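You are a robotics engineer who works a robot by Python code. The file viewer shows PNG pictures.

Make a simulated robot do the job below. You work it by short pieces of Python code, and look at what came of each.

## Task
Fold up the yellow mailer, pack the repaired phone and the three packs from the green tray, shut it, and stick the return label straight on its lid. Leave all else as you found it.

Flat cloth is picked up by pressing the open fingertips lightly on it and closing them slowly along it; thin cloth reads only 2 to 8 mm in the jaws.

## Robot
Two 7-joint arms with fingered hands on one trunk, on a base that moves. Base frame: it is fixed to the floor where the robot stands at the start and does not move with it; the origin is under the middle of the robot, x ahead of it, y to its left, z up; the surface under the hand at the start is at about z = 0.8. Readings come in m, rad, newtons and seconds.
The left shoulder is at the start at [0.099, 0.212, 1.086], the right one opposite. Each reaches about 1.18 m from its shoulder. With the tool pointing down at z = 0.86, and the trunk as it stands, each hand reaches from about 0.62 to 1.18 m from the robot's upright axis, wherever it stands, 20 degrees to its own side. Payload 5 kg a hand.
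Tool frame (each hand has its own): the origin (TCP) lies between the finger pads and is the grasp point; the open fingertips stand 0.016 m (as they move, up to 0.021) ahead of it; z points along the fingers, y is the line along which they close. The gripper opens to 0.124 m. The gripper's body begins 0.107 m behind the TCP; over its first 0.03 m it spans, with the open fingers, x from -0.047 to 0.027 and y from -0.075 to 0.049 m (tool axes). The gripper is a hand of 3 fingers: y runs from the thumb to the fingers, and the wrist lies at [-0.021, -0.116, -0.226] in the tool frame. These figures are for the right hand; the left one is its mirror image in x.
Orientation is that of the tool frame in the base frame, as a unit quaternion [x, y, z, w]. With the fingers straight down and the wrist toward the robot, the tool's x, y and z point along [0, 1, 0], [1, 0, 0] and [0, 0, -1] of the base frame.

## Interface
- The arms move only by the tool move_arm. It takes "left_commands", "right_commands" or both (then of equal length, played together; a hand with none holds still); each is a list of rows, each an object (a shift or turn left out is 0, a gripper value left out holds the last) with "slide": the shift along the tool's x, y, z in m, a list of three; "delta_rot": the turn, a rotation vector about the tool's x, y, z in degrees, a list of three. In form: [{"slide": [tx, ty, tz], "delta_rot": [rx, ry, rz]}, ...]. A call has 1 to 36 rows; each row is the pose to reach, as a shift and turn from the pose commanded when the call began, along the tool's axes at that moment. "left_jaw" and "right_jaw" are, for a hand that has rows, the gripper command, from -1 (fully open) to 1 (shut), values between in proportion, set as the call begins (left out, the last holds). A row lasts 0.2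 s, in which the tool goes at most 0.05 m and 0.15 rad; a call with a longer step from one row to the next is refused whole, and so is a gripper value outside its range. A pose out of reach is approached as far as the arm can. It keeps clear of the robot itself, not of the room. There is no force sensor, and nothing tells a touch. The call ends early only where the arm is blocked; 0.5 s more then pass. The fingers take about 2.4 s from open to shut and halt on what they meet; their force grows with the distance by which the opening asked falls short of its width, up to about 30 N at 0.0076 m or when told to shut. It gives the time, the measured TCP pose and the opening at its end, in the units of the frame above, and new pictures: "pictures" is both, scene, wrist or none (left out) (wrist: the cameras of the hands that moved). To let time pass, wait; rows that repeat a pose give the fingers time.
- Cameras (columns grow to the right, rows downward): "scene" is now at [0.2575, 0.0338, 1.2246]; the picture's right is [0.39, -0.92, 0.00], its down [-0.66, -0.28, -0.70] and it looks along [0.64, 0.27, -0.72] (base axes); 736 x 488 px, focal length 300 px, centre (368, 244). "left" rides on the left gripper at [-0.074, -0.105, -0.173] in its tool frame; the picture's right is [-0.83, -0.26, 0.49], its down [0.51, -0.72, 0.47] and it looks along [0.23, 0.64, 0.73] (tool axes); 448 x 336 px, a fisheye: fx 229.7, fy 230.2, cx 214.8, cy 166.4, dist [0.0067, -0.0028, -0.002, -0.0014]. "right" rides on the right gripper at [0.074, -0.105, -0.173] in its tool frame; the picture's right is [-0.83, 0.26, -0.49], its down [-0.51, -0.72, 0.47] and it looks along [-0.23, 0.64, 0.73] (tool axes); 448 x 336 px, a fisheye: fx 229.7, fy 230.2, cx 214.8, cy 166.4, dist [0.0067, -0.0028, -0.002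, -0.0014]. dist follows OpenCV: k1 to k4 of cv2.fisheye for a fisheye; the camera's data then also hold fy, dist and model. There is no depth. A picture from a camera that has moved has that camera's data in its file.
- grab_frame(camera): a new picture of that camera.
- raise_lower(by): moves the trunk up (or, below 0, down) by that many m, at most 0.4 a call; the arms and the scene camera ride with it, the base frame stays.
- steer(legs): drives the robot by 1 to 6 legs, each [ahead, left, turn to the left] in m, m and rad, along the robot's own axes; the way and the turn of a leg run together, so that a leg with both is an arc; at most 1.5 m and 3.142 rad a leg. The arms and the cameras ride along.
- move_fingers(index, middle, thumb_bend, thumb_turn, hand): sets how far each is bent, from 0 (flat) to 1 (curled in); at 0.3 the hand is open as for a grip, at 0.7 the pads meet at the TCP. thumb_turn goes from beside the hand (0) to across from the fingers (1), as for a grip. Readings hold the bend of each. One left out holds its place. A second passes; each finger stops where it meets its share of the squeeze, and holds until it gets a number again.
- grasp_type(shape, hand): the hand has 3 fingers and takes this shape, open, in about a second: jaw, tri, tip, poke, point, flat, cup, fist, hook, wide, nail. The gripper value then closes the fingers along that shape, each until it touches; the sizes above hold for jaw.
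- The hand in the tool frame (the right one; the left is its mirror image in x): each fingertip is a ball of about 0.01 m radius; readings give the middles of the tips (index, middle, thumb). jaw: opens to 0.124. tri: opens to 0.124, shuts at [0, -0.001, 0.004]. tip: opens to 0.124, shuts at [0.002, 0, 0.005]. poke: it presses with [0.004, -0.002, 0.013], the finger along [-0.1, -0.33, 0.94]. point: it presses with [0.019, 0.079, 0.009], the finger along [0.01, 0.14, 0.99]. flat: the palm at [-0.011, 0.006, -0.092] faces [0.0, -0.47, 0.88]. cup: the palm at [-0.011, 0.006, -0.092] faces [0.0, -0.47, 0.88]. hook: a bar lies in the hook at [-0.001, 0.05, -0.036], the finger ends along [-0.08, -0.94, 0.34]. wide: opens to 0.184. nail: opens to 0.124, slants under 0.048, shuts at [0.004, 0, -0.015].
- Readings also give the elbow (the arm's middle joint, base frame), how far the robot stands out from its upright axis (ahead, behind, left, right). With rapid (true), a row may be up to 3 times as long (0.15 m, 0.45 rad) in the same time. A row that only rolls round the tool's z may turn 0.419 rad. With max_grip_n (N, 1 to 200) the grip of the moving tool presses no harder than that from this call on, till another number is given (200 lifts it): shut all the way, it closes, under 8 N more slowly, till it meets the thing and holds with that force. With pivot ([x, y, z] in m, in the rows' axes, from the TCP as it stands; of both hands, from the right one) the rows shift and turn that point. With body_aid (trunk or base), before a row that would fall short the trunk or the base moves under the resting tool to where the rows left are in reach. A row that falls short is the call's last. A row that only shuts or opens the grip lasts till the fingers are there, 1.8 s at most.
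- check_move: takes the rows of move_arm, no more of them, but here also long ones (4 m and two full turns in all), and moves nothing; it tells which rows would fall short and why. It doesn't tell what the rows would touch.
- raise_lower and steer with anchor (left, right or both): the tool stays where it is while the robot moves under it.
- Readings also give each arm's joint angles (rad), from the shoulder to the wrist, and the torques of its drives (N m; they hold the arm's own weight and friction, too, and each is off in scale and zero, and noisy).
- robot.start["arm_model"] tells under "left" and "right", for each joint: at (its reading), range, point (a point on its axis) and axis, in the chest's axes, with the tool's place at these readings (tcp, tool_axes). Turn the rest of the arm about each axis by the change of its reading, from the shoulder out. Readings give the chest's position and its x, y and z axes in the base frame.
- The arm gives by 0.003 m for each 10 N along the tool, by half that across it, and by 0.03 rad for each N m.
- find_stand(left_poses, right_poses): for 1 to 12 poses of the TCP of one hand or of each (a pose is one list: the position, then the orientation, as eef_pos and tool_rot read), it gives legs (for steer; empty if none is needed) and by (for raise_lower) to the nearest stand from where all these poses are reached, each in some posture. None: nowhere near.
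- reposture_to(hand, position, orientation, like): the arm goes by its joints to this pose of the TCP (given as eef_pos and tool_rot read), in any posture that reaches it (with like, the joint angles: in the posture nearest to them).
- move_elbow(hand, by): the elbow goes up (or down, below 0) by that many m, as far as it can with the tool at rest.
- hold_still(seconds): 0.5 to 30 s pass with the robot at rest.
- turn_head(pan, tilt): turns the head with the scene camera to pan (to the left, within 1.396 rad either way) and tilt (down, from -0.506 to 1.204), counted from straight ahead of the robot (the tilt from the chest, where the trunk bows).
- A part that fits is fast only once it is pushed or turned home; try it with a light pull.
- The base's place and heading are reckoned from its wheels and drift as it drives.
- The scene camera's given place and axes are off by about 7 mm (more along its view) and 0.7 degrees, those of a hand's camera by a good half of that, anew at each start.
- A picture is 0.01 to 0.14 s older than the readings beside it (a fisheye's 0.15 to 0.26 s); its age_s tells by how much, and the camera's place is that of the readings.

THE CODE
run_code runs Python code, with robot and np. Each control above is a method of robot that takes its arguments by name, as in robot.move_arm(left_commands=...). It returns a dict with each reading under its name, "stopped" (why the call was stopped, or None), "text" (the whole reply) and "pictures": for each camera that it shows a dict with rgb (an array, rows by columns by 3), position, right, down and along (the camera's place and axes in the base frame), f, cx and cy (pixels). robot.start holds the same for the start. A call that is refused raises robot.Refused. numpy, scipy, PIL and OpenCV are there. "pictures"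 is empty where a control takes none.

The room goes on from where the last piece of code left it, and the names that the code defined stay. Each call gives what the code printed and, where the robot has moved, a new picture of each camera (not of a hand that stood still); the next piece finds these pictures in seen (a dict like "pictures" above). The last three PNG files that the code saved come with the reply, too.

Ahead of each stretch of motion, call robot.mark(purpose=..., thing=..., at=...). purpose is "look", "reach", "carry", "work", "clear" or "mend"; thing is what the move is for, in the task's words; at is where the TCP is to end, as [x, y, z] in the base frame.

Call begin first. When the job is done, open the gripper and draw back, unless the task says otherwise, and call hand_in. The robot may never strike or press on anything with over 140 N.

Request:
begin()

```text
The code runs in /workdir/runs/start0.
clock: 0.0
left_eef_pos: [0.551, 0.3727, 1.0902]
left_tool_rot: [0.707, 0.707, 0.0, 0.0]
left_finger_gap: 0.1238
left_shape: jaw
left_bend: [0.3, 0.3, 0.3, 0.97]
left_fingertips: [[-0.0095, 0.0715, 0.0047], [0.0159, 0.0705, 0.0052], [0.0001, -0.0714, 0.0021]]
left_joint angles: [1.553, 1.244, -0.166, 2.292, 1.408, -1.868, 0.768]
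left_joint torques: [15.67, 20.05, 13.36, -3.22, -0.83, 0.99, 0.51]
left_elbow: [0.2439, 0.6632, 1.0196]
right_eef_pos: [0.669, -0.061, 1.0789]
right_tool_rot: [0.708, 0.707, 0.0, 0.0]
right_finger_gap: 0.1237
right_shape: jaw
right_bend: [0.3, 0.3, 0.3, 0.97]
right_fingertips: [[0.009, 0.0707, 0.0036], [-0.016, 0.0725, 0.0054], [0.0005, -0.0719, 0.0016]]
right_joint angles: [2.082, 0.578, -0.901, 2.103, 1.084, -2.011, 1.197]
right_joint torques: [39.16, 2.17, 14.94, -1.73, -0.88, 0.69, -0.06]
right_elbow: [0.5152, -0.4489, 1.0587]
trunk travel left (down, up): [-0.275, 0.288]
robot x, y, heading: [-0.0032, 0.0013, -0.004]
stands out: [0.765, 0.297, 0.757, 0.541]
chest position: [0.0829, 0.0002, 1.0987]
chest axes: [[0.8074, 0.0, -0.59], [0.0, 1.0, 0.0], [0.59, 0.0, 0.8074]]
head pan, tilt: [0.401, 0.798]
at 0 s; pictures: scene, right, left
```

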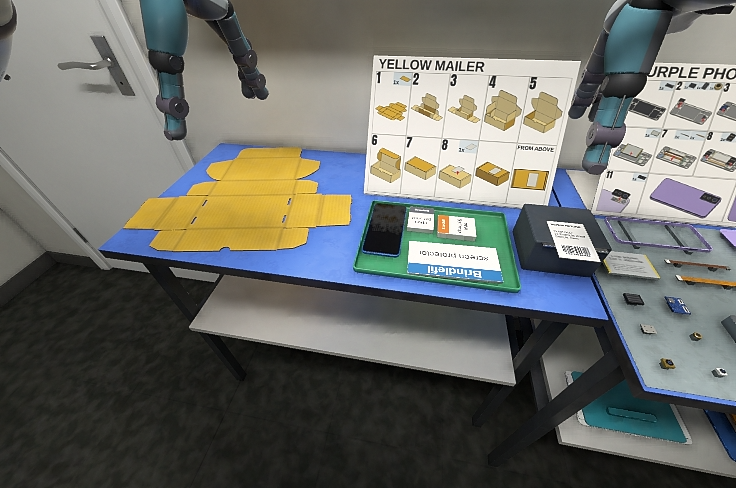

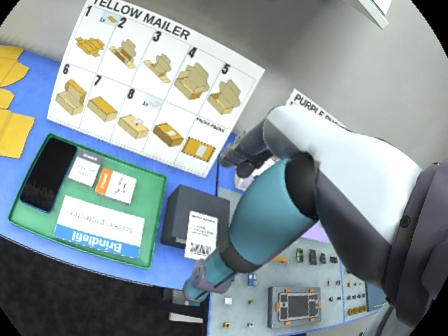

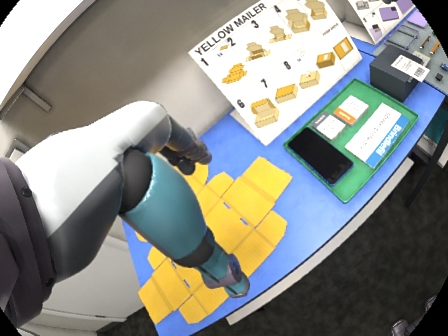

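```python
from PIL import Image
import cv2, json
S=robot.start
print(S.keys())
for k,v in S['pictures'].items():
    print(k,{a:b for a,b in v.items() if a!='rgb'})
print(S['arm_model'])
def crop(img,box,s,name):
    im=Image.fromarray(np.asarray(img).astype(np.uint8)).crop(box)
    im=im.resize((im.width*s,im.height*s),Image.LANCZOS); im.save(name)
sc=S['pictures']['scene']['rgb']
crop(sc,(355,45,590,220),5,'a.png')
crop(sc,(100,130,370,280),5,'b.png')
crop(sc,(345,185,630,310),5,'c.png')
```

```text
dict_keys(['stopped', 'text', 'clock', 'left_eef_pos', 'left_tool_rot', 'left_finger_gap', 'left_shape', 'left_bend', 'left_fingertips', 'left_joint angles', 'left_joint torques', 'left_elbow', 'right_eef_pos', 'right_tool_rot', 'right_finger_gap', 'right_shape', 'right_bend', 'right_fingertips', 'right_joint angles', 'right_joint torques', 'right_elbow', 'trunk travel left (down, up)', 'robot x, y, heading', 'stands out', 'chest position', 'chest axes', 'head pan, tilt', 'pictures', 'arm_model'])
scene {'position': array([0.2575, 0.0338, 1.2246]), 'right': array([ 0.3906, -0.9206,  0.    ]), 'down': array([-0.6584, -0.2794, -0.6989]), 'along': array([ 0.6434,  0.273 , -0.7152]), 'f': 300.4, 'cx': 368.0, 'cy': 244.0, 'age_s': 0.021}
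right {'position': array([0.5655, 0.0124, 1.2521]), 'right': array([ 0.2607, -0.8302,  0.4928]), 'down': array([-0.7221, -0.5065, -0.4712]), 'along': array([ 0.6408, -0.2329, -0.7315]), 'f': 229.7, 'cx': 214.8, 'cy': 166.4, 'fy': 230.2, 'dist': array([ 0.0067, -0.0028, -0.002 , -0.0014]), 'model': 'fisheye', 'age_s': 0.223}
left {'position': array([0.4478, 0.2989, 1.2618]), 'right': array([-0.2604, -0.8312, -0.4912]), 'down': array([-0.7229,  0.5051, -0.4714]), 'along': array([ 0.64  ,  0.2323, -0.7324]), 'f': 229.7, 'cx': 214.8, 'cy': 166.4, 'fy': 230.2, 'dist': array([ 0.0067, -0.0028, -0.002 , -0.0014]), 'model': 'fisheye', 'age_s': 0.168}
{'left': {'at': [1.55317, 1.2439, -0.16633, 2.29074, 1.40866, -1.8675, 0.76847], 'range': [[-1.15192, 2.96706], [-0.40143, 2.56563], [-2.56563, 2.56563], [0.03491, 2.51327], [-2.86234, 2.86234], [-2.00713, 2.00713], [-3.00197, 3.00197]], 'point': [[0.02, 0.1279, 0.0], [0.02, 0.2117, 0.0], [0.0661, 0.3477, -0.0008], [0.1798, 0.6629, 0.0326], [0.1812, 0.5933, 0.1607], [0.157, 0.3938, 0.3838], [0.2096, 0.3938, 0.3679]], 'axis': [[0.0, -1.0, 0.0], [0.0176, 0.0, 0.9998], [-0.321, -0.9471, 0.0057], [0.9309, -0.3166, -0.182], [0.0807, 0.6645, -0.743], [-0.2013, -0.7192, -0.6651], [-0.9572, 0.0001, 0.2896]], 'slides': [False, False, False, False, False, False, False], 'tcp': [0.3835, 0.3724, 0.2701], 'tool_axes': [[0.0, 1.0, -0.0003], [0.8073, 0.0002, 0.5901], [0.5901, -0.0003, -0.8073]]}, 'right': {'at': [2.08183, 0.57805, -0.89972, 2.10277, 1.0842, -2.00992, 1.1966], 'range': [[-1.15192, 2.96706], [-0.40143, 2.56563], [-2.56563, 2.56563], [0.03491, 2.51327], [-2.86234, 2.86234], [-2.00713, 2.00713], [-3.00197, 3.00197]], 'point': [[0.02, -0.128, 0.0], [0.02, -0.2117, 0.0], [0.1248, -0.2901, 0.0588], [0.372, -0.4496, 0.223], [0.3519, -0.3355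, 0.3115], [0.2585, -0.0825, 0.4436], [0.3111, -0.0825, 0.4277]], 'axis': [[0.0, -1.0, 0.0], [0.4891, 0.0, -0.8722], [0.7305, -0.5464, 0.4097], [-0.6794, -0.5208, 0.5169], [-0.311, 0.8424, 0.44], [0.2697, -0.3656, 0.8908], [0.9571, 0.0, -0.2898]], 'slides': [False, False, False, False, False, False, False], 'tcp': [0.485, -0.0612, 0.3299], 'tool_axes': [[0.0001, 1.0, 0.0001], [0.8074, -0.0001, 0.59], [0.59, 0.0, -0.8074]]}}
at 0 s; pictures: a.png, b.png, c.png
```

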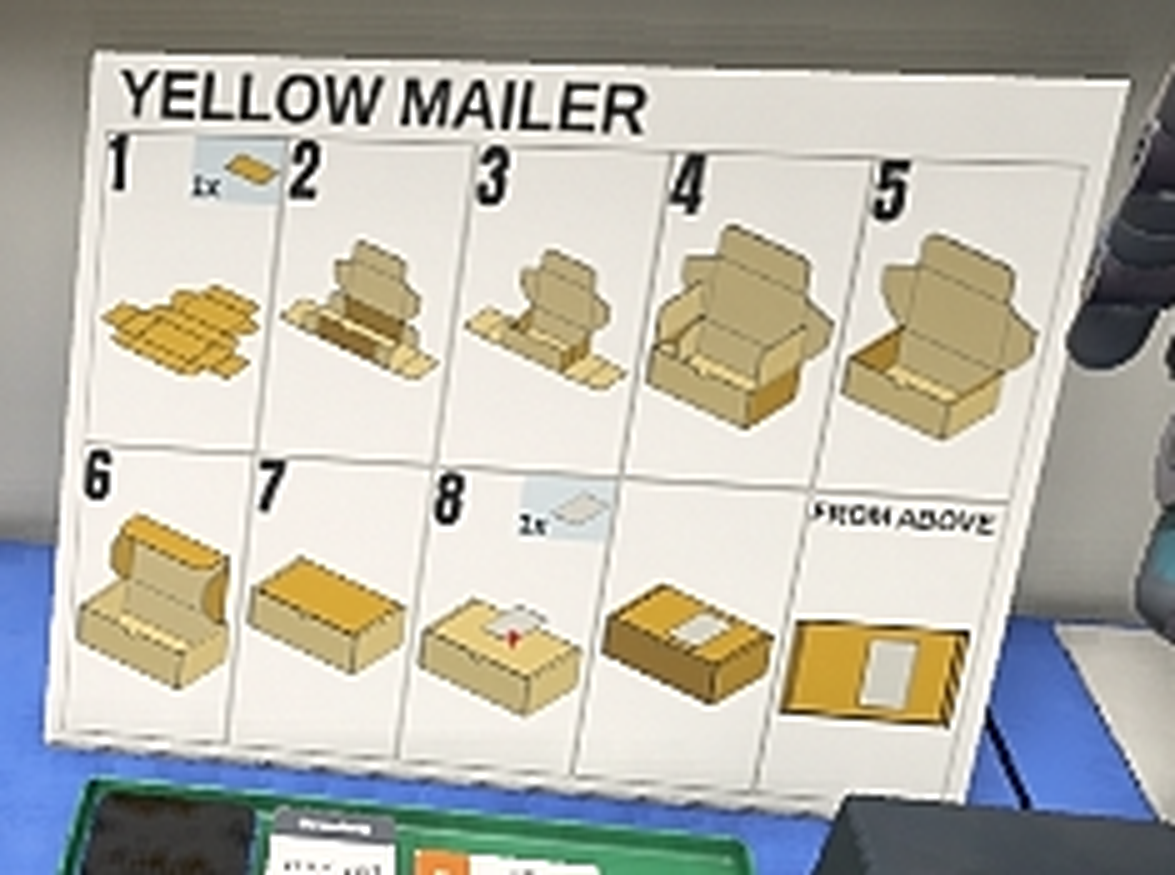

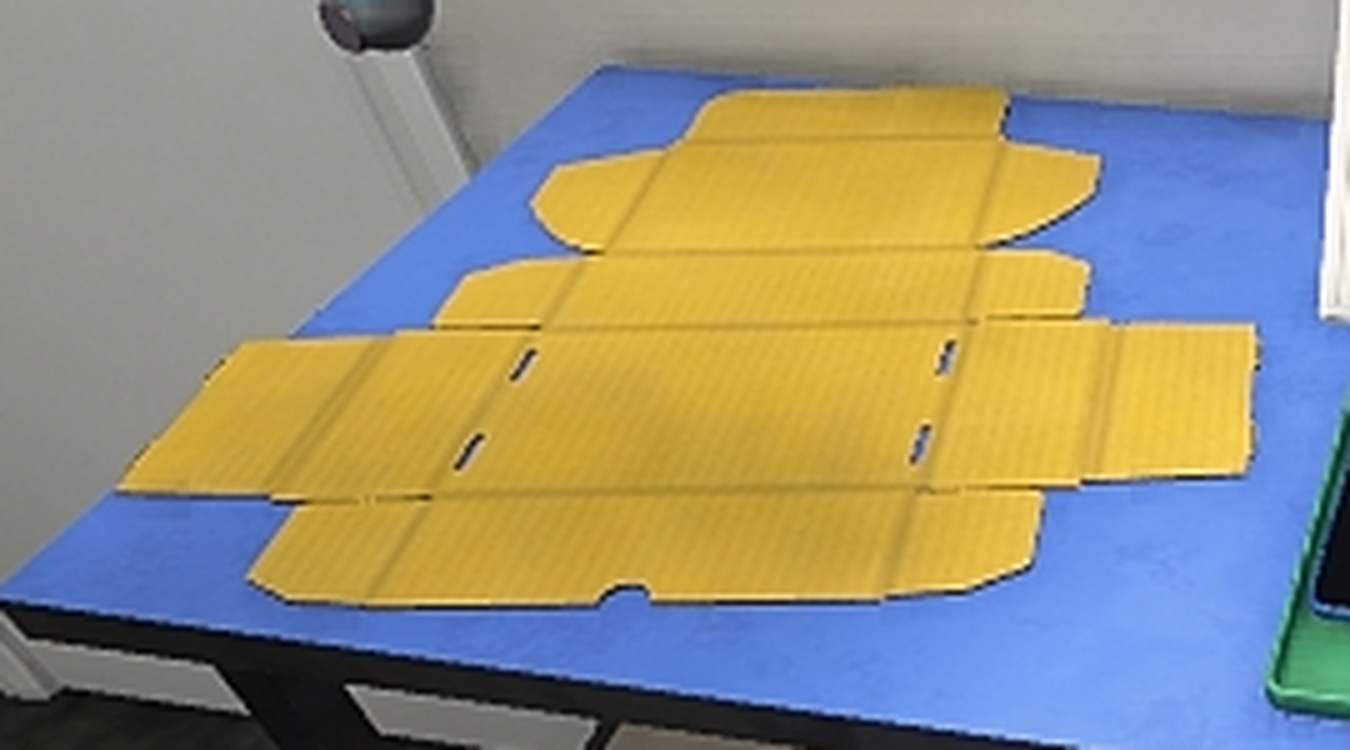

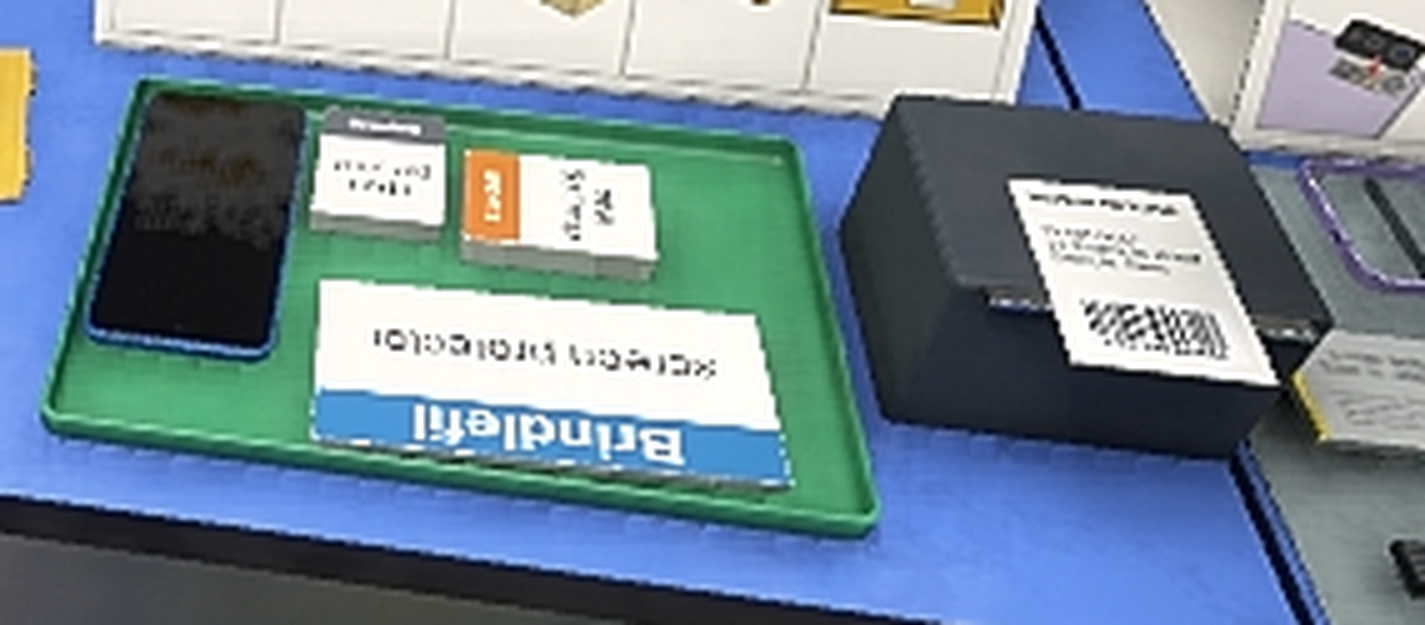

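```python
from scipy.spatial.transform import Rotation as Rot
np.set_printoptions(precision=4,suppress=True,linewidth=160)
def cam_R(c): return np.array([c['right'],c['down'],c['along']],float).T
def proj(c,P):
    P=np.asarray(P,float); sh=P.shape[:-1]
    q=(P.reshape(-1,3)-np.asarray(c['position']))@cam_R(c)
    if c.get('model')=='fisheye':
        r=np.hypot(q[:,0],q[:,1]); th=np.arctan2(r,q[:,2]); k=c['dist']
        td=th*(1+k[0]*th**2+k[1]*th**4+k[2]*th**6+k[3]*th**8)
        s=td/np.maximum(r,1e-9)
        uv=np.stack([c['f']*q[:,0]*s+c['cx'],c['fy']*q[:,1]*s+c['cy']],1)
    else:
        z=np.maximum(q[:,2],1e-6)
        uv=np.stack([c['f']*q[:,0]/z+c['cx'],c['f']*q[:,1]/z+c['cy']],1)
    return uv.reshape(sh+(2,))
def ray(c,u,v):
    if c.get('model')=='fisheye':
        x=(u-c['cx'])/c['f']; y=(v-c['cy'])/c['fy']; td=np.hypot(x,y); th=td; k=c['dist']
        for _ in range(20):
            th=td/(1+k[0]*th**2+k[1]*th**4+k[2]*th**6+k[3]*th**8)
        d=np.array([x/td*np.sin(th),y/td*np.sin(th),np.cos(th)]) if td>1e-9 else np.array([0,0,1.])
    else:
        d=np.array([(u-c['cx'])/c['f'],(v-c['cy'])/c['f'],1.])
    d=cam_R(c)@d
    return d/np.linalg.norm(d)
def onz(c,u,v,z):
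    d=ray(c,u,v); p=np.asarray(c['position'],float)
    return p+d*(z-p[2])/d[2]
def tri(obs):
    A=np.zeros((3,3));b=np.zeros(3)
    for c,u,v in obs:
        d=ray(c,u,v);M=np.eye(3)-np.outer(d,d);A+=M;b+=M@np.asarray(c['position'])
    P=np.linalg.solve(A,b)
    return P,[np.round(proj(c,P)-[u,v],1) for c,u,v in obs]
def ortho(c,x0,x1,y0,y1,z,res=0.001,name=None,grid=0.05):
    xs=np.arange(x1,x0,-res); ys=np.arange(y1,y0,-res)
    Y,X=np.meshgrid(ys,xs)
    uv=proj(c,np.stack([X,Y,np.full_like(X,z)],-1)).astype(np.float32)
    im=cv2.remap(np.ascontiguousarray(c['rgb']).astype(np.uint8),uv[...,0]-0.5,uv[...,1]-0.5,cv2.INTER_CUBIC)
    if grid:
        for x in np.arange(np.ceil(x0/grid)*grid,x1,grid):
            r=int(round((x1-x)/res)); cv2.line(im,(0,r),(12,r),(255,0,0),1); cv2.putText(im,'%.2f'%x,(14,r+4),0,0.4,(255,0,0),1)
            for y in np.arange(np.ceil(y0/grid)*grid,y1,grid):
                cc=int(round((y1-y)/res)); cv2.drawMarker(im,(cc,r),(255,0,0),cv2.MARKER_CROSS,5,1)
        for y in np.arange(np.ceil(y0/grid)*grid,y1,grid):
            cc=int(round((y1-y)/res)); cv2.putText(im,'%.2f'%y,(cc-14,12),0,0.4,(255,0,0),1)
    if name: Image.fromarray(im).save(name)
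    return im
P0=S['pictures']
ortho(P0['scene'],0.45,1.15,0.2,0.95,0.8,0.0007,'a.png')
ortho(P0['left'],0.45,1.15,0.2,0.95,0.8,0.0007,'b.png')
ortho(P0['scene'],0.45,1.0,-0.3,0.4,0.8,0.0006,'c.png');
```

```text
at 0 s; pictures: a.png, b.png, c.png
```

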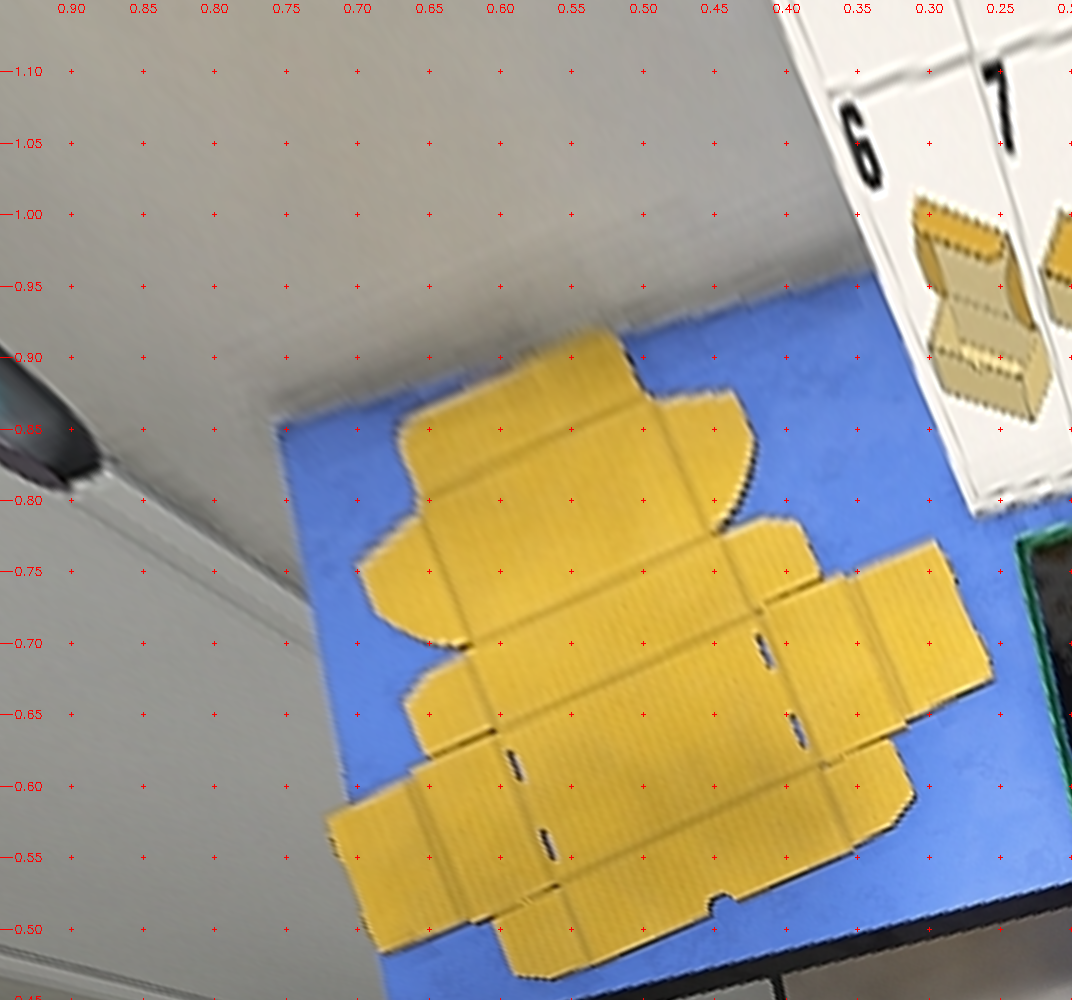

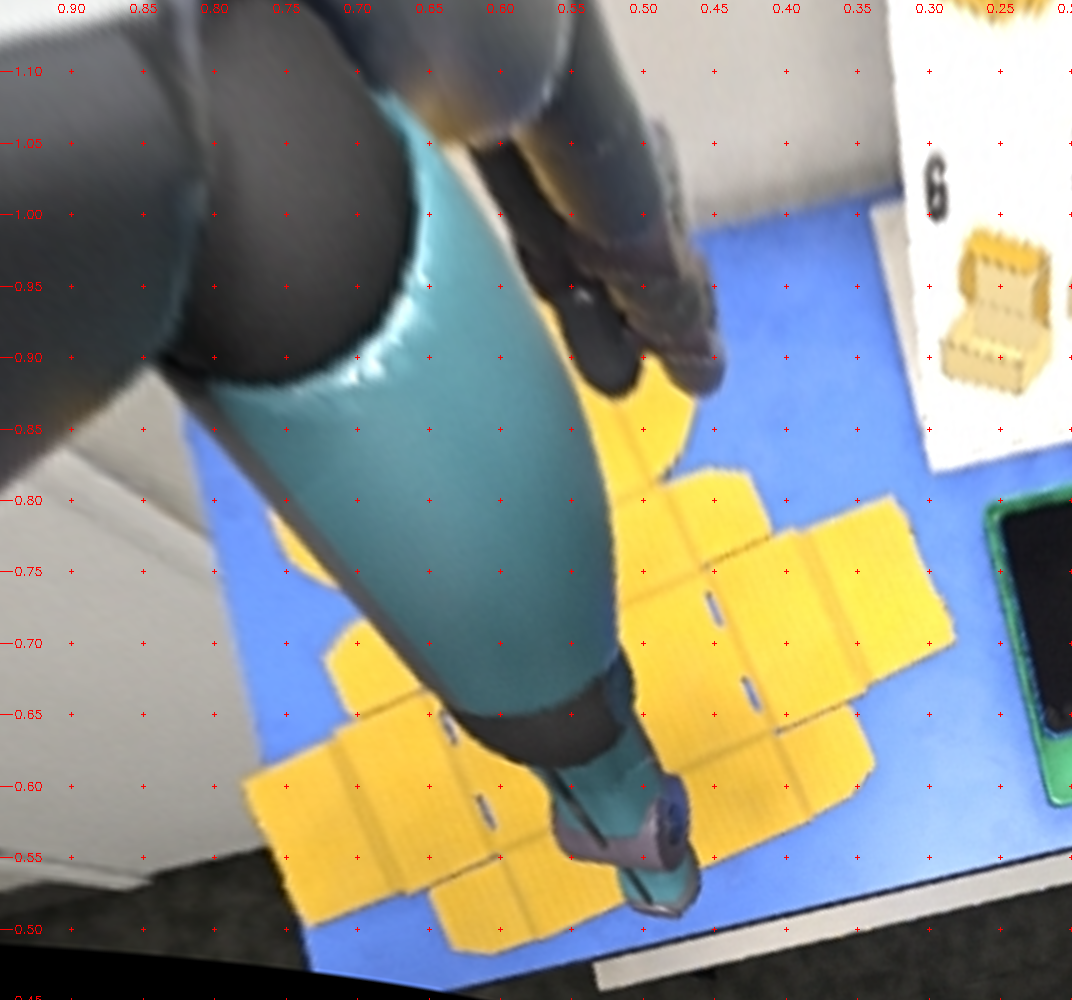

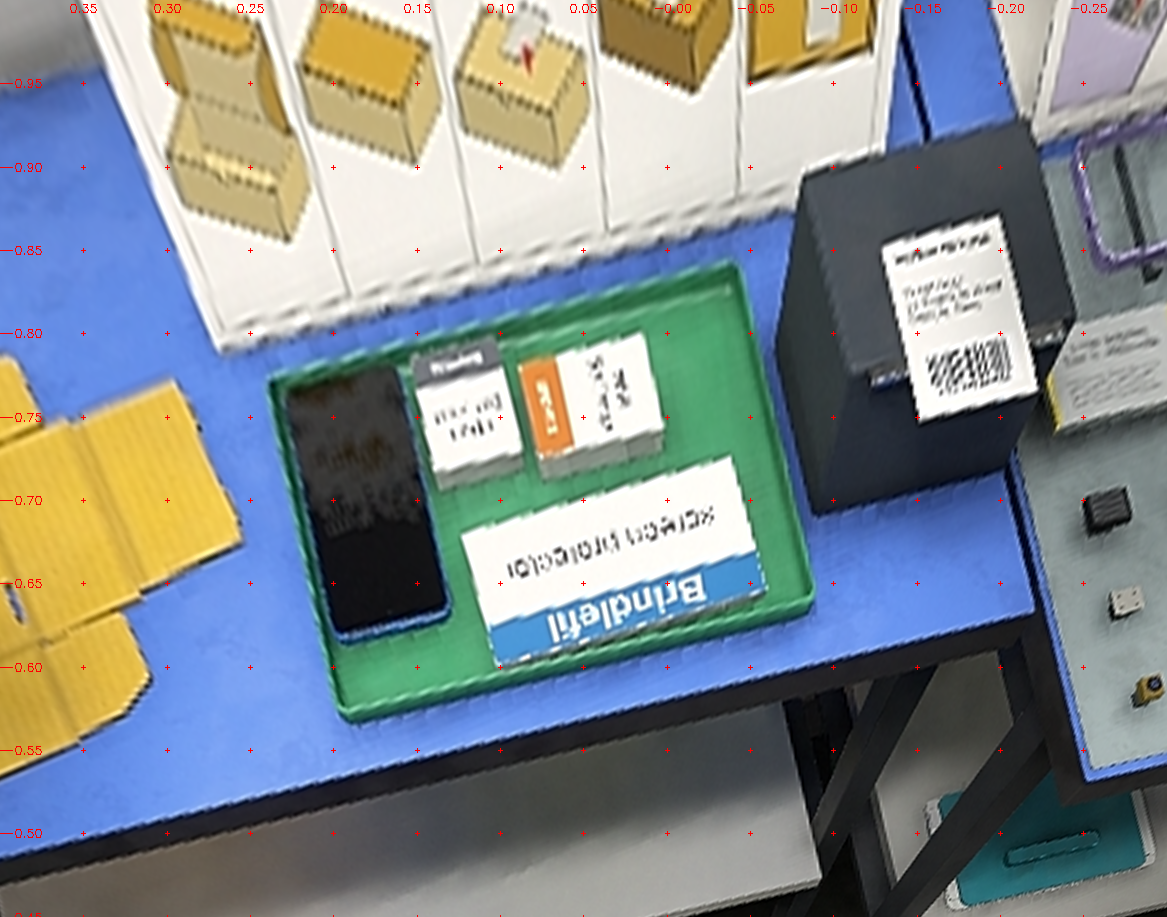

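```python
def o2w(px,py,x1=1.15,y1=0.95,res=0.0007,z=0.8): return np.array([x1-py*res,y1-px*res,z])
pairs=[((325,818),(243,783)),((380,953),(308,927)),((935,540),(893,495)),((993,680),(955,636)),((514,765),(449,727)),((547,845),(486,811)),((764,651),(713,608)),((798,731),(752,694)),((1017,538),(985,508)),((915,795),(875,763))]
for a,b in pairs:
    ua=proj(P0['scene'],o2w(*a)); ub=proj(P0['left'],o2w(*b))
    print(tri([(P0['scene'],*ua),(P0['left'],*ub)]))
crop(P0['right']['rgb'],(0,100,240,290),5,'a.png')
crop(P0['left']['rgb'],(270,20,448,220),5,'b.png')
crop(P0['right']['rgb'],(40,0,280,190),5,'c.png')
```

```text
(array([0.6318, 0.854 , 0.7233]), [array([-2.9,  0.1]), array([ 1. , -1.6])])
(array([0.5129, 0.7878, 0.7372]), [array([-3.5,  0. ]), array([ 1.1, -1.7])])
(array([0.8438, 0.3295, 0.7438]), [array([ 0.8, -0.7]), array([-0.,  1.])])
(array([0.731 , 0.2816, 0.7463]), [array([ 1.3, -1. ]), array([-0.1,  1.5])])
(array([0.6733, 0.6866, 0.7279]), [array([-1.1,  0.2]), array([ 0.3, -0.8])])
(array([0.6037, 0.6527, 0.7336]), [array([-1.2,  0.2]), array([ 0.4, -0.9])])
(array([0.7619, 0.4727, 0.7356]), [array([ 0.4, -0.3]), array([-0.1,  0.4])])
(array([0.6905, 0.4395, 0.7427]), [array([ 0.3, -0.2]), array([-0. ,  0.3])])
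(array([0.8242, 0.2576, 0.7591]), [array([ 0.2, -0.2]), array([-0. ,  0.3])])
(array([0.6338, 0.342 , 0.7497]), [array([ 0.2, -0.1]), array([-0. ,  0.2])])
at 0 s; pictures: a.png, b.png, c.png
```

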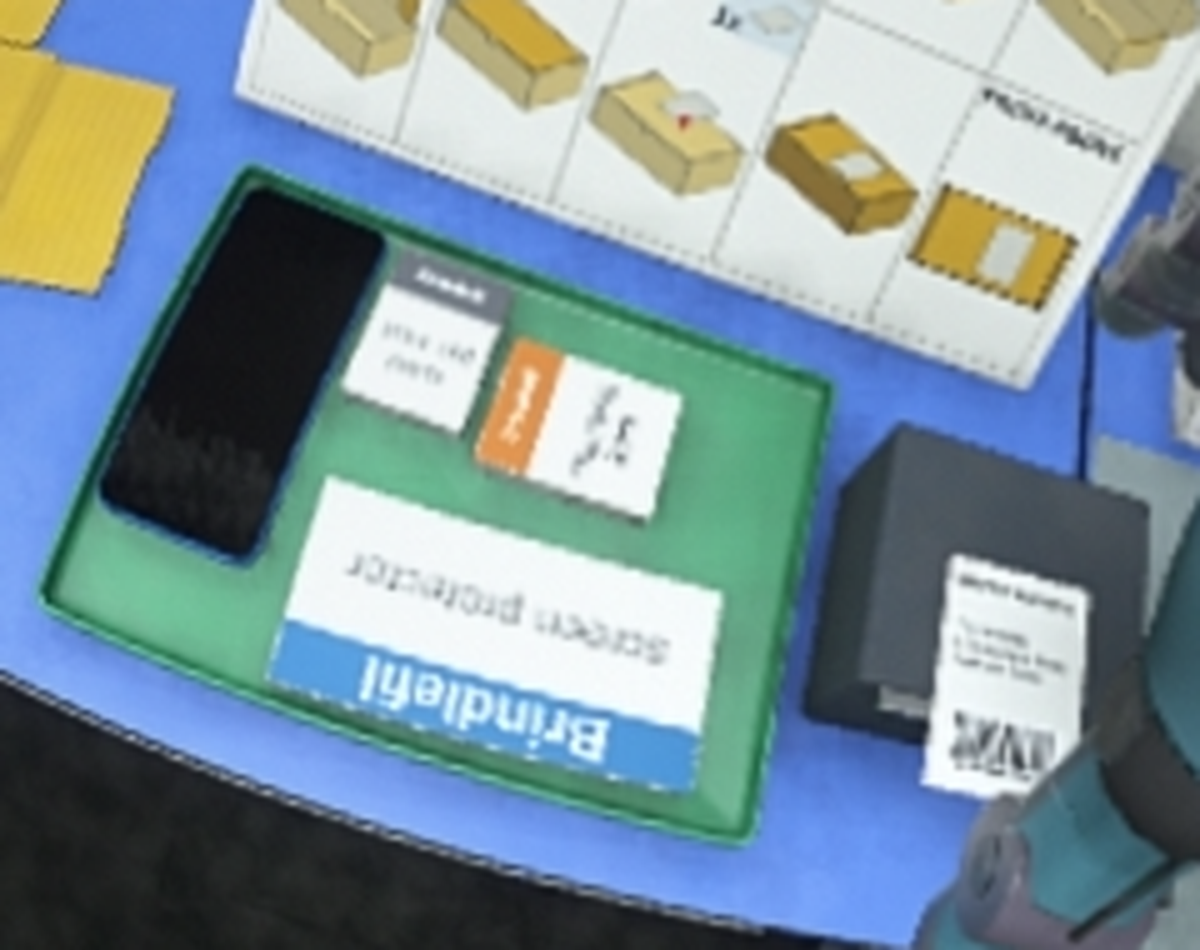

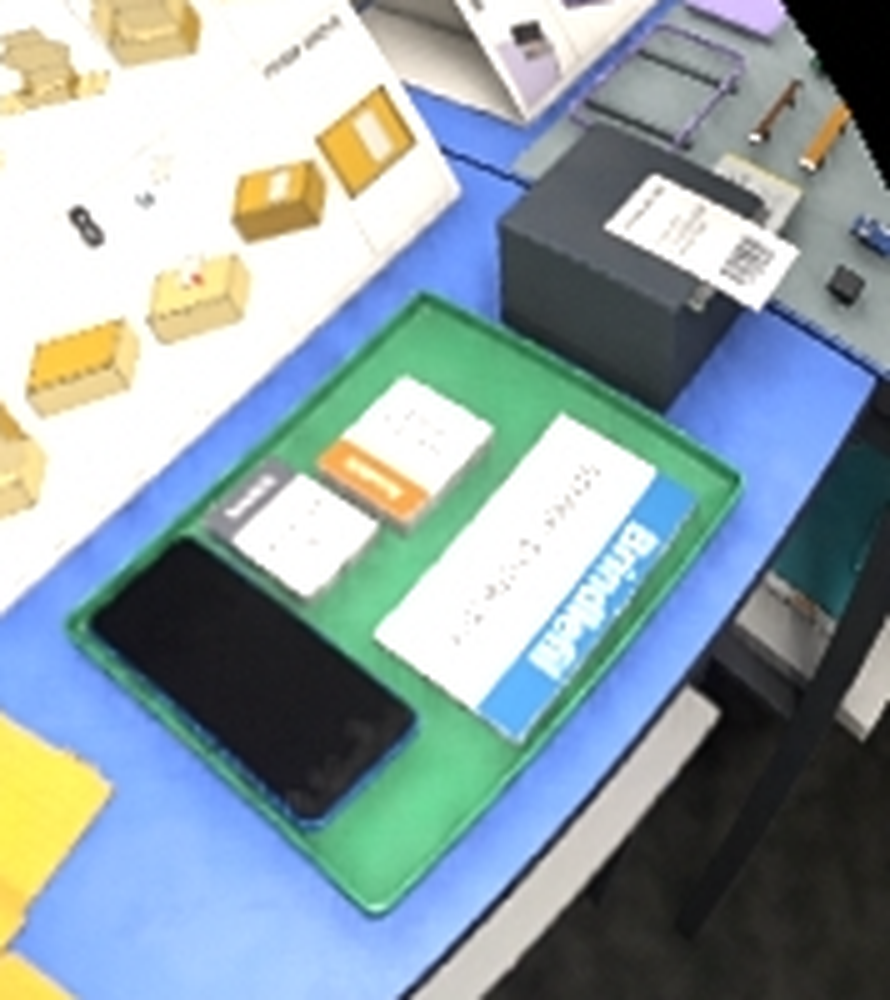

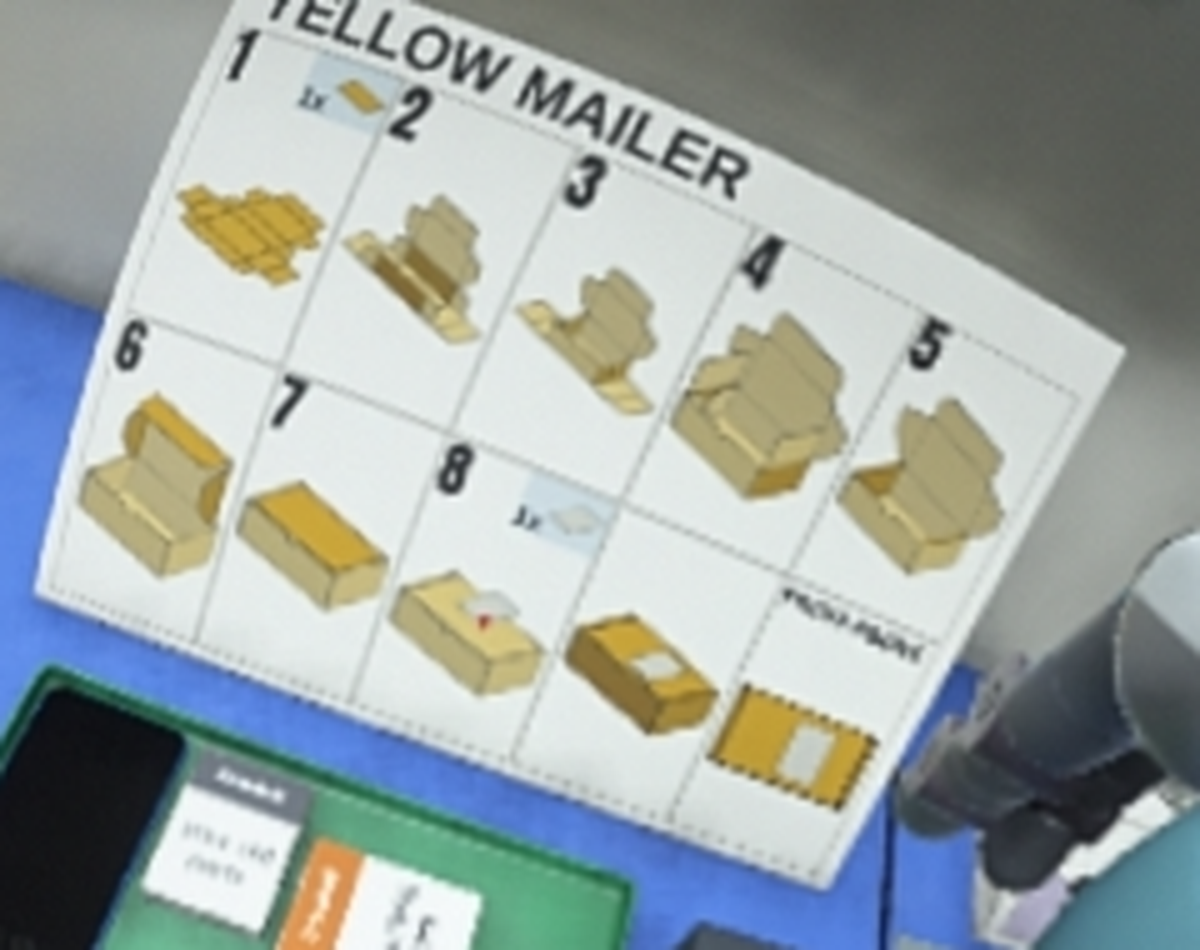

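```python
from scipy.optimize import least_squares
def adj(c,e):
    R=cam_R(c); d=dict(c)
    d['position']=np.asarray(c['position'])+R@e[:3]
    R2=R@Rot.from_rotvec(e[3:]).as_matrix()
    d['right'],d['down'],d['along']=R2.T
    return d
sC=lambda p:(345+p[0]/5,185+p[1]/5); rA=lambda p:(p[0]/5,100+p[1]/5); lB=lambda p:(270+p[0]/5,20+p[1]/5); sB=lambda p:(100+p[0]/5,130+p[1]/5)
F={}
def add3(n,g,s,r,l):
    o=[]
    if s:o.append(('scene',sC(s)))
    if r:o.append(('right',rA(r)))
    if l:o.append(('left',lB(l)))
    F[n]=(g,o)
add3('spBL','sp',(319,280),(327,477),(375,636));add3('spBR','sp',(755,316),(722,591),(563,412));add3('spFR','sp',(791,484),(693,793),(700,497));add3('spFL','sp',(311,437),(268,680),(517,741))
add3('oBL','o',(466,149),(518,337),(320,458));add3('oBR','o',(648,166),(682,393),(408,375));add3('oFR','o',(657,260),(648,516),(494,428));add3('oFL','o',(464,241),(476,457),(403,522))
add3('gBL','g',(326,108),(402,252),(205,520));add3('gBR','g',(446,119),(513,285),(273,457));add3('gFR','g',(443,225),(461,431),(378,521));add3('gFL','g',(311,212),(343,391),(305,596))
add3('lBL','l',(1008,180),(952,554),(607,225));add3('lBR','l',(1191,194),(1089,592),(659,173));add3('lFR','l',(1278,384),None,(800,250));add3('lFL','l',(1071,363),(922,784),(760,308))
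for i,(a,b) in enumerate(pairs):
    if i==8: continue
    F['m%d'%i]=('m' if i in(4,5,6,7) else 'mm%d'%i,[('scene',tuple(proj(P0['scene'],o2w(*a)))),('left',tuple(proj(P0['left'],o2w(*b))))])
F['m2'][1].append(('right',rA((174,89))));F['m3'][1].append(('right',rA((97,295))))
names=list(F); groups=sorted({F[n][0] for n in names}); cams=['scene','left','right']
def res(x):
    C={k:adj(P0[k],x[6*i:6*i+6]) for i,k in enumerate(cams)}
    r=[]
    for i,k in enumerate(cams):
        s=1 if k=='scene' else 0.6
        r+=list(x[6*i:6*i+3]/(0.005*s))+list(x[6*i+3:6*i+6]/(0.008*s))
    gz=x[18:18+len(groups)]; xy=x[18+len(groups):].reshape(-1,2)
    for j,n in enumerate(names):
        P=np.r_[xy[j],gz[groups.index(F[n][0])]]
        for k,uv in F[n][1]: r+=list((proj(C[k],P)-uv)/0.4)
    for g in groups:
        if g.startswith('mm'): r.append((gz[groups.index(g)]-gz[groups.index('m')])/0.005)
    return np.array(r)
x0=np.r_[np.zeros(18),np.full(len(groups),0.76),np.array([tri([(P0[k],*uv) for k,uv in F[n][1]])[0][:2] for n in names]).ravel()]
so=least_squares(res,x0);x=so.x
print(so.cost,len(so.fun)-len(x));print(x[:18].reshape(3,6))
cov=np.linalg.inv(so.jac.T@so.jac)
print({g:(round(x[18+i],4),round(cov[18+i,18+i]**.5,4)) for i,g in enumerate(groups)})
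xy=x[18+len(groups):].reshape(-1,2)
W0={n:np.r_[xy[j],x[18+groups.index(F[n][0])]] for j,n in enumerate(names)}
for n in names: print(n,W0[n])
E={k:x[6*i:6*i+6].copy() for i,k in enumerate(cams)}
zt=x[18+groups.index('m')]
ortho(adj(P0['scene'],E['scene']),0.45,1.1,0.2,0.9,zt,0.0006,'a.png');
crop(P0['left']['rgb'],(120,140,310,336),6,'b.png')
```

```text
32.81419435927256 79
[[ 0.0023 -0.0043 -0.0008  0.0149 -0.0167  0.0061]
 [ 0.0005  0.0021 -0.0012 -0.0013  0.0073 -0.0036]
 [-0.0002 -0.0005  0.0015 -0.0039  0.002   0.0022]]
{'g': (np.float64(0.8033), np.float64(0.0061)), 'l': (np.float64(0.8665), np.float64(0.0055)), 'm': (np.float64(0.7906), np.float64(0.0065)), 'mm0': (np.float64(0.7929), np.float64(0.0073)), 'mm1': (np.float64(0.7936), np.float64(0.007)), 'mm2': (np.float64(0.7891), np.float64(0.0066)), 'mm3': (np.float64(0.7874), np.float64(0.0065)), 'mm9': (np.float64(0.7898), np.float64(0.0065)), 'o': (np.float64(0.8059), np.float64(0.0061)), 'sp': (np.float64(0.7993), np.float64(0.0061))}
spBL [0.6944 0.1368 0.7993]
spBR [ 0.7401 -0.0278  0.7993]
spFR [ 0.658  -0.05    0.7993]
spFL [0.6134 0.1142 0.7993]
oBL [0.7907 0.1005 0.8059]
oBR [0.8082 0.0263 0.8059]
oFR [0.7505 0.0136 0.8059]
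oFL [0.7335 0.0881 0.8059]
gBL [0.7975 0.1675 0.8033]
gBR [0.8114 0.116  0.8033]
gFR [0.7418 0.0987 0.8033]
gFL [0.7285 0.1517 0.8033]
lBL [ 0.7723 -0.0949  0.8665]
lBR [ 0.7862 -0.1549  0.8665]
lFR [ 0.6967 -0.1738  0.8665]
lFL [ 0.6826 -0.1146  0.8665]
m0 [0.5994 0.7792 0.7929]
m1 [0.4978 0.7337 0.7936]
m2 [0.8066 0.3227 0.7891]
m3 [0.7045 0.2785 0.7874]
m4 [0.6397 0.6372 0.7906]
m5 [0.5799 0.6112 0.7906]
m6 [0.724  0.4496 0.7906]
m7 [0.6634 0.4225 0.7906]
m9 [0.6153 0.3349 0.7898]
at 0 s; pictures: a.png, b.png
```

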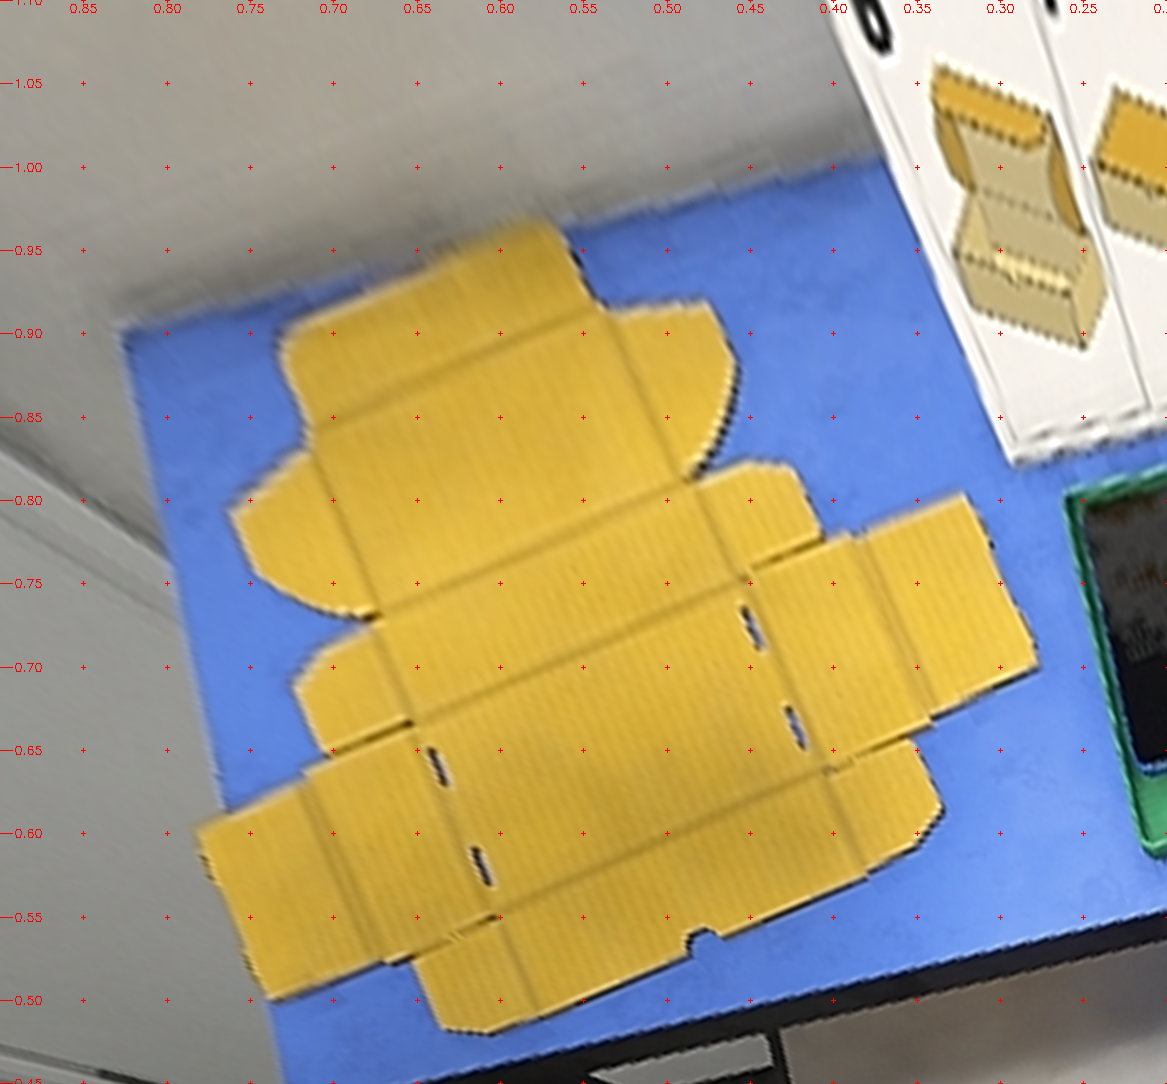

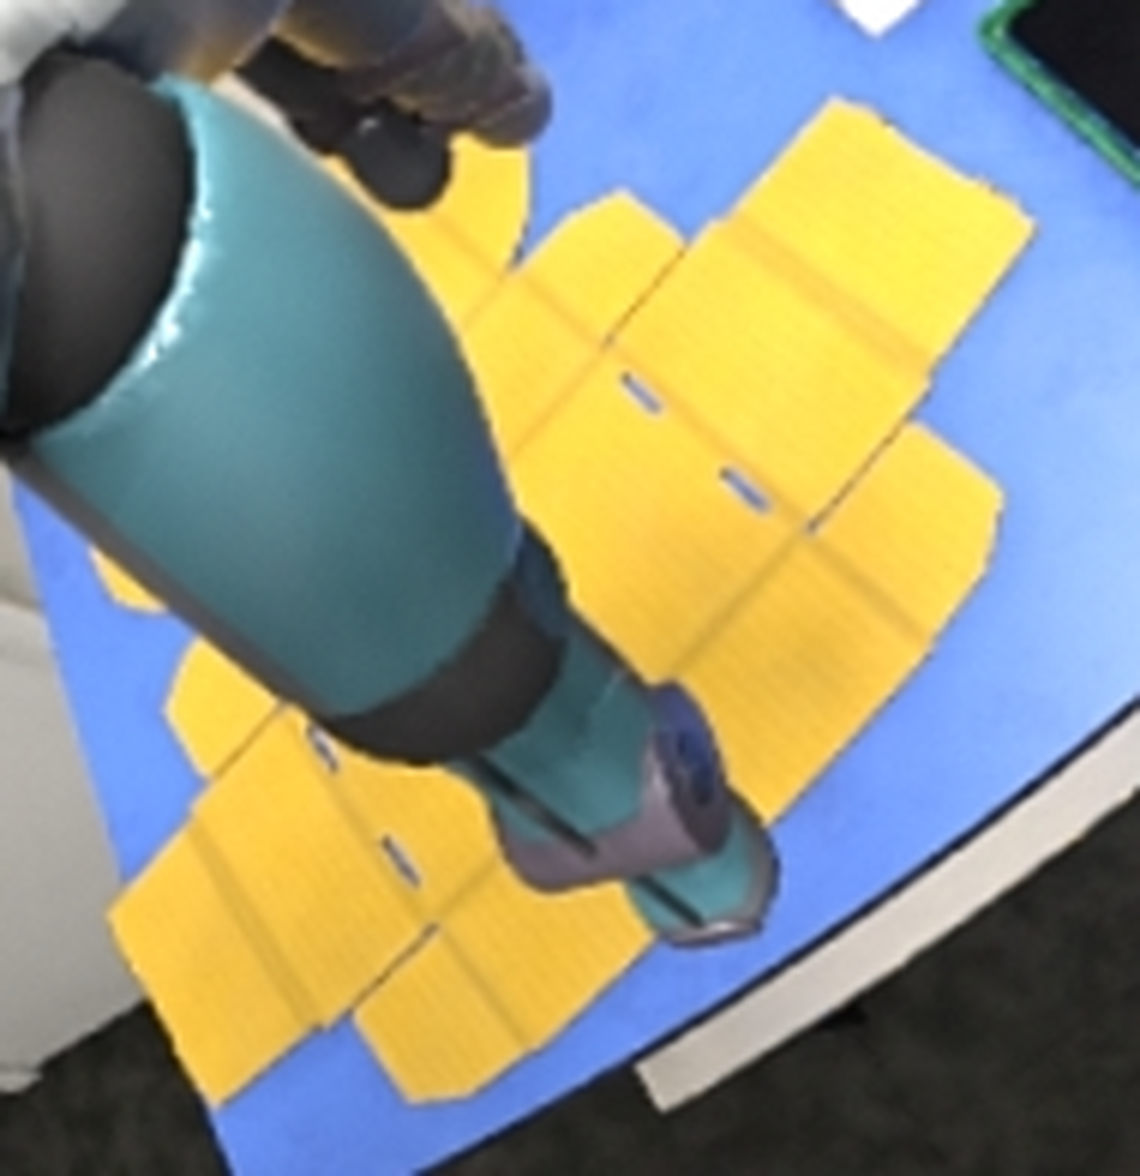

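```python
AM=S['arm_model']
def fk_chest(h,q,full=False):
    m=AM[h]; R=np.eye(3); t=np.zeros(3); pts=[]; axs=[]
    for i in range(7):
        a=np.array(m['axis'][i]); a=a/np.linalg.norm(a); p=np.array(m['point'][i])
        pts.append(R@p+t); axs.append(R@a)
        Ri=Rot.from_rotvec(a*(q[i]-m['at'][i])).as_matrix()
        t=R@(p-Ri@p)+t; R=R@Ri
    P=R@np.array(m['tcp'])+t; Rt=R@np.array(m['tool_axes']).T
    return (P,Rt,np.array(pts),np.array(axs)) if full else (P,Rt)
def ik(h,P,R,cp,cR,q0=None,it=150,mg=0.03):
    m=AM[h]; lo,hi=np.array(m['range']).T; lo=lo+mg; hi=hi-mg
    q=np.clip(np.array(m['at'] if q0 is None else q0,float),lo,hi)
    Pc=cR.T@(P-cp); Rc=cR.T@R
    for k in range(it):
        p,r,pts,axs=fk_chest(h,q,True)
        e=np.r_[Pc-p,0.3*Rot.from_matrix(Rc@r.T).as_rotvec()]
        if np.linalg.norm(e)<2e-4: break
        J=np.vstack([np.cross(axs,p-pts).T,0.3*axs.T])
        act=np.ones(7)
        for _ in range(3):
            Ja=J*act; dq=Ja.T@np.linalg.solve(Ja@Ja.T+1e-3*np.eye(6),e)
            bad=((q<=lo+1e-6)&(dq<0))|((q>=hi-1e-6)&(dq>0))
            if not bad.any(): break
            act[bad]=0
        dq*=min(1,0.2/max(1e-9,np.abs(dq).max())); q=np.clip(q+dq,lo,hi)
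    return q,np.linalg.norm(e),cR@pts[3]+cp
Rdown=np.array([[0,1,0],[1,0,0],[0,0,-1.]]).T
def Rz(d): return Rot.from_euler('z',d,degrees=True).as_matrix()
def Ry(d): return Rot.from_euler('y',d,degrees=True).as_matrix()
def Rx(d): return Rot.from_euler('x',d,degrees=True).as_matrix()
def ori(yaw=0,pitch=0,roll=0):
    # yaw: tool y heading; pitch>0: fingers point forward (along heading); roll>0: fingers point to the left
    return Rz(yaw)@Ry(-pitch)@Rx(roll)@Rdown
cp=np.array(S['chest position']); cR=np.array(S['chest axes']).T
print(cR@fk_chest('left',S['left_joint angles'])[0]+cp)
for D in (0.72,0.8,0.88):
    print('D',D)
    for nm,P,o in [('down',(0,0,.81),(0,0,0)),('front p45',(-.12,0,.83),(0,45,0)),('front p80',(-.1,0,.83),(0,80,0)),('yaw90',(0,0,.81),(90,0,0)),('yaw60',(0,0,.81),(60,0,0)),('yaw-45',(0,0,.81),(-45,0,0)),('yaw-90',(0,-0.1,.81),(-90,0,0)),('side p45',(0,-.22,.83),(90,45,0)),('side p80',(0,-.1,.9),(90,80,0)),('back',(.2,0,.81),(0,-20,0)),('backside',(.2,-.1,.81),(90,45,0)),('high',(-.05,0,1.0),(0,0,0))]:
        q,e,el=ik('right',np.array(P)+[D,0,0],ori(*o),cp,cR)
        print('  ',nm,np.round(q,2),round(e,4),np.round(el,2))
```

```text
[0.5516 0.3726 1.0905]
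D 0.72
   down [ 1.77  0.55 -1.19  2.04  0.66 -1.69  1.25] 0.0 [ 0.49 -0.43  0.92]
   front p45 [ 1.71  0.6  -1.68  2.48 -0.43 -1.89  1.53] 0.0 [ 0.46 -0.45  0.89]
   front p80 [ 1.62  0.59 -1.88  2.22 -1.23 -1.82  1.62] 0.0 [ 0.44 -0.45  0.85]
   yaw90 [ 1.71  0.58 -1.    1.73  1.55 -1.35 -0.58] 0.0 [ 0.48 -0.45  0.91]
   yaw60 [ 1.7   0.64 -1.04  1.91  1.21 -1.24  0.06] 0.0001 [ 0.46 -0.47  0.91]
   yaw-45 [ 2.09  0.41 -1.55  1.9   0.94 -1.97  2.16] 0.0001 [ 0.55 -0.37  1.04]
   yaw-90 [ 2.32  0.45 -1.83  1.76  1.45 -1.97  2.84] 0.0 [ 0.54 -0.39  1.13]
   side p45 [ 1.23  0.83 -0.45  1.54  2.32 -1.33 -1.3 ] 0.0 [ 0.32 -0.55  0.83]
   side p80 [ 1.81  0.93 -1.56  1.56  0.47  1.17  0.95] 0.0001 [ 0.39 -0.57  0.97]
   back [ 1.93  0.26 -1.12  1.15  0.96 -1.58  0.76] 0.0002 [ 0.56 -0.3   0.98]
   backside [ 1.66  0.39 -0.63  0.8   2.15 -1.46 -1.47] 0.0001 [ 0.5  -0.37  0.88]
   high [ 2.01  0.5  -1.02  2.12  0.96 -1.96  1.29] 0.0002 [ 0.53 -0.41  1.02]
D 0.8
   down [ 1.8   0.5  -1.17  1.83  0.67 -1.58  1.13] 0.0 [ 0.5  -0.41  0.93]
   front p45 [ 1.68  0.63 -1.53  2.33 -0.36 -1.69  1.49] 0.0 [ 0.45 -0.46  0.88]
   front p80 [ 1.57  0.61 -1.7   2.09 -1.17 -1.63  1.7 ] 0.0 [ 0.43 -0.46  0.84]
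   yaw90 [ 1.77  0.48 -1.    1.47  1.57 -1.38 -0.73] 0.0 [ 0.51 -0.41  0.92]
   yaw60 [ 1.75  0.56 -1.04  1.67  1.27 -1.22 -0.09] 0.0 [ 0.49 -0.44  0.92]
   yaw-45 [ 1.97  0.36 -1.38  1.68  0.76 -1.97  1.91] 0.0001 [ 0.55 -0.35  0.99]
   yaw-90 [ 2.27  0.39 -1.77  1.51  1.35 -1.98  2.65] 0.0 [ 0.55 -0.36  1.11]
   side p45 [ 1.41  0.7  -0.51  1.26  2.26 -1.44 -1.34] 0.0 [ 0.39 -0.51  0.84]
   side p80 [ 1.25  0.37 -0.25  1.29  2.47 -1.35 -1.39] 0.0 [ 0.39 -0.38  0.74]
   back [ 2.03  0.08 -1.12  0.69  0.97 -1.45  0.54] 0.0001 [ 0.57 -0.22  1.02]
   backside [ 1.96  0.16 -0.64  0.07  2.08 -1.62 -1.77] 0.024 [ 0.56 -0.29  0.97]
   high [ 2.02  0.48 -1.04  1.93  0.9  -1.85  1.15] 0.0 [ 0.53 -0.4   1.02]
D 0.88
   down [ 1.83  0.43 -1.16  1.6   0.68 -1.48  1.01] 0.0002 [ 0.52 -0.38  0.94]
   front p45 [ 1.67  0.62 -1.43  2.17 -0.31 -1.51  1.47] 0.0001 [ 0.46 -0.46  0.88]
   front p80 [ 1.56  0.58 -1.58  1.93 -1.12 -1.48  1.77] 0.0 [ 0.44 -0.44  0.84]
   yaw90 [ 1.85  0.36 -1.    1.16  1.59 -1.41 -0.9 ] 0.0001 [ 0.54 -0.35  0.95]
   yaw60 [ 1.81  0.46 -1.04  1.4   1.32 -1.21 -0.26] 0.0 [ 0.52 -0.39  0.93]
   yaw-45 [ 1.89  0.26 -1.22  1.44  0.57 -1.92  1.68] 0.0 [ 0.55 -0.3   0.95]
   yaw-90 [ 2.2   0.29 -1.69  1.22  1.21 -1.97  2.44] 0.0 [ 0.57 -0.31  1.08]
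   side p45 [ 1.6   0.56 -0.56  0.9   2.2  -1.56 -1.44] 0.0 [ 0.46 -0.45  0.88]
   side p80 [ 1.45  0.3  -0.29  0.94  2.45 -1.48 -1.47] 0.0001 [ 0.46 -0.35  0.8 ]
   back [ 2.15 -0.15 -1.14  0.1   1.04 -1.21  0.27] 0.0372 [ 0.57 -0.15  1.06]
   backside [ 1.9   0.2  -0.6   0.26  2.04 -1.47 -1.69] 0.0838 [ 0.57 -0.26  1.01]
   high [ 2.04  0.43 -1.05  1.71  0.86 -1.74  1.02] 0.0001 [ 0.54 -0.38  1.03]
at 0 s; pictures: none, as the robot has not moved
```

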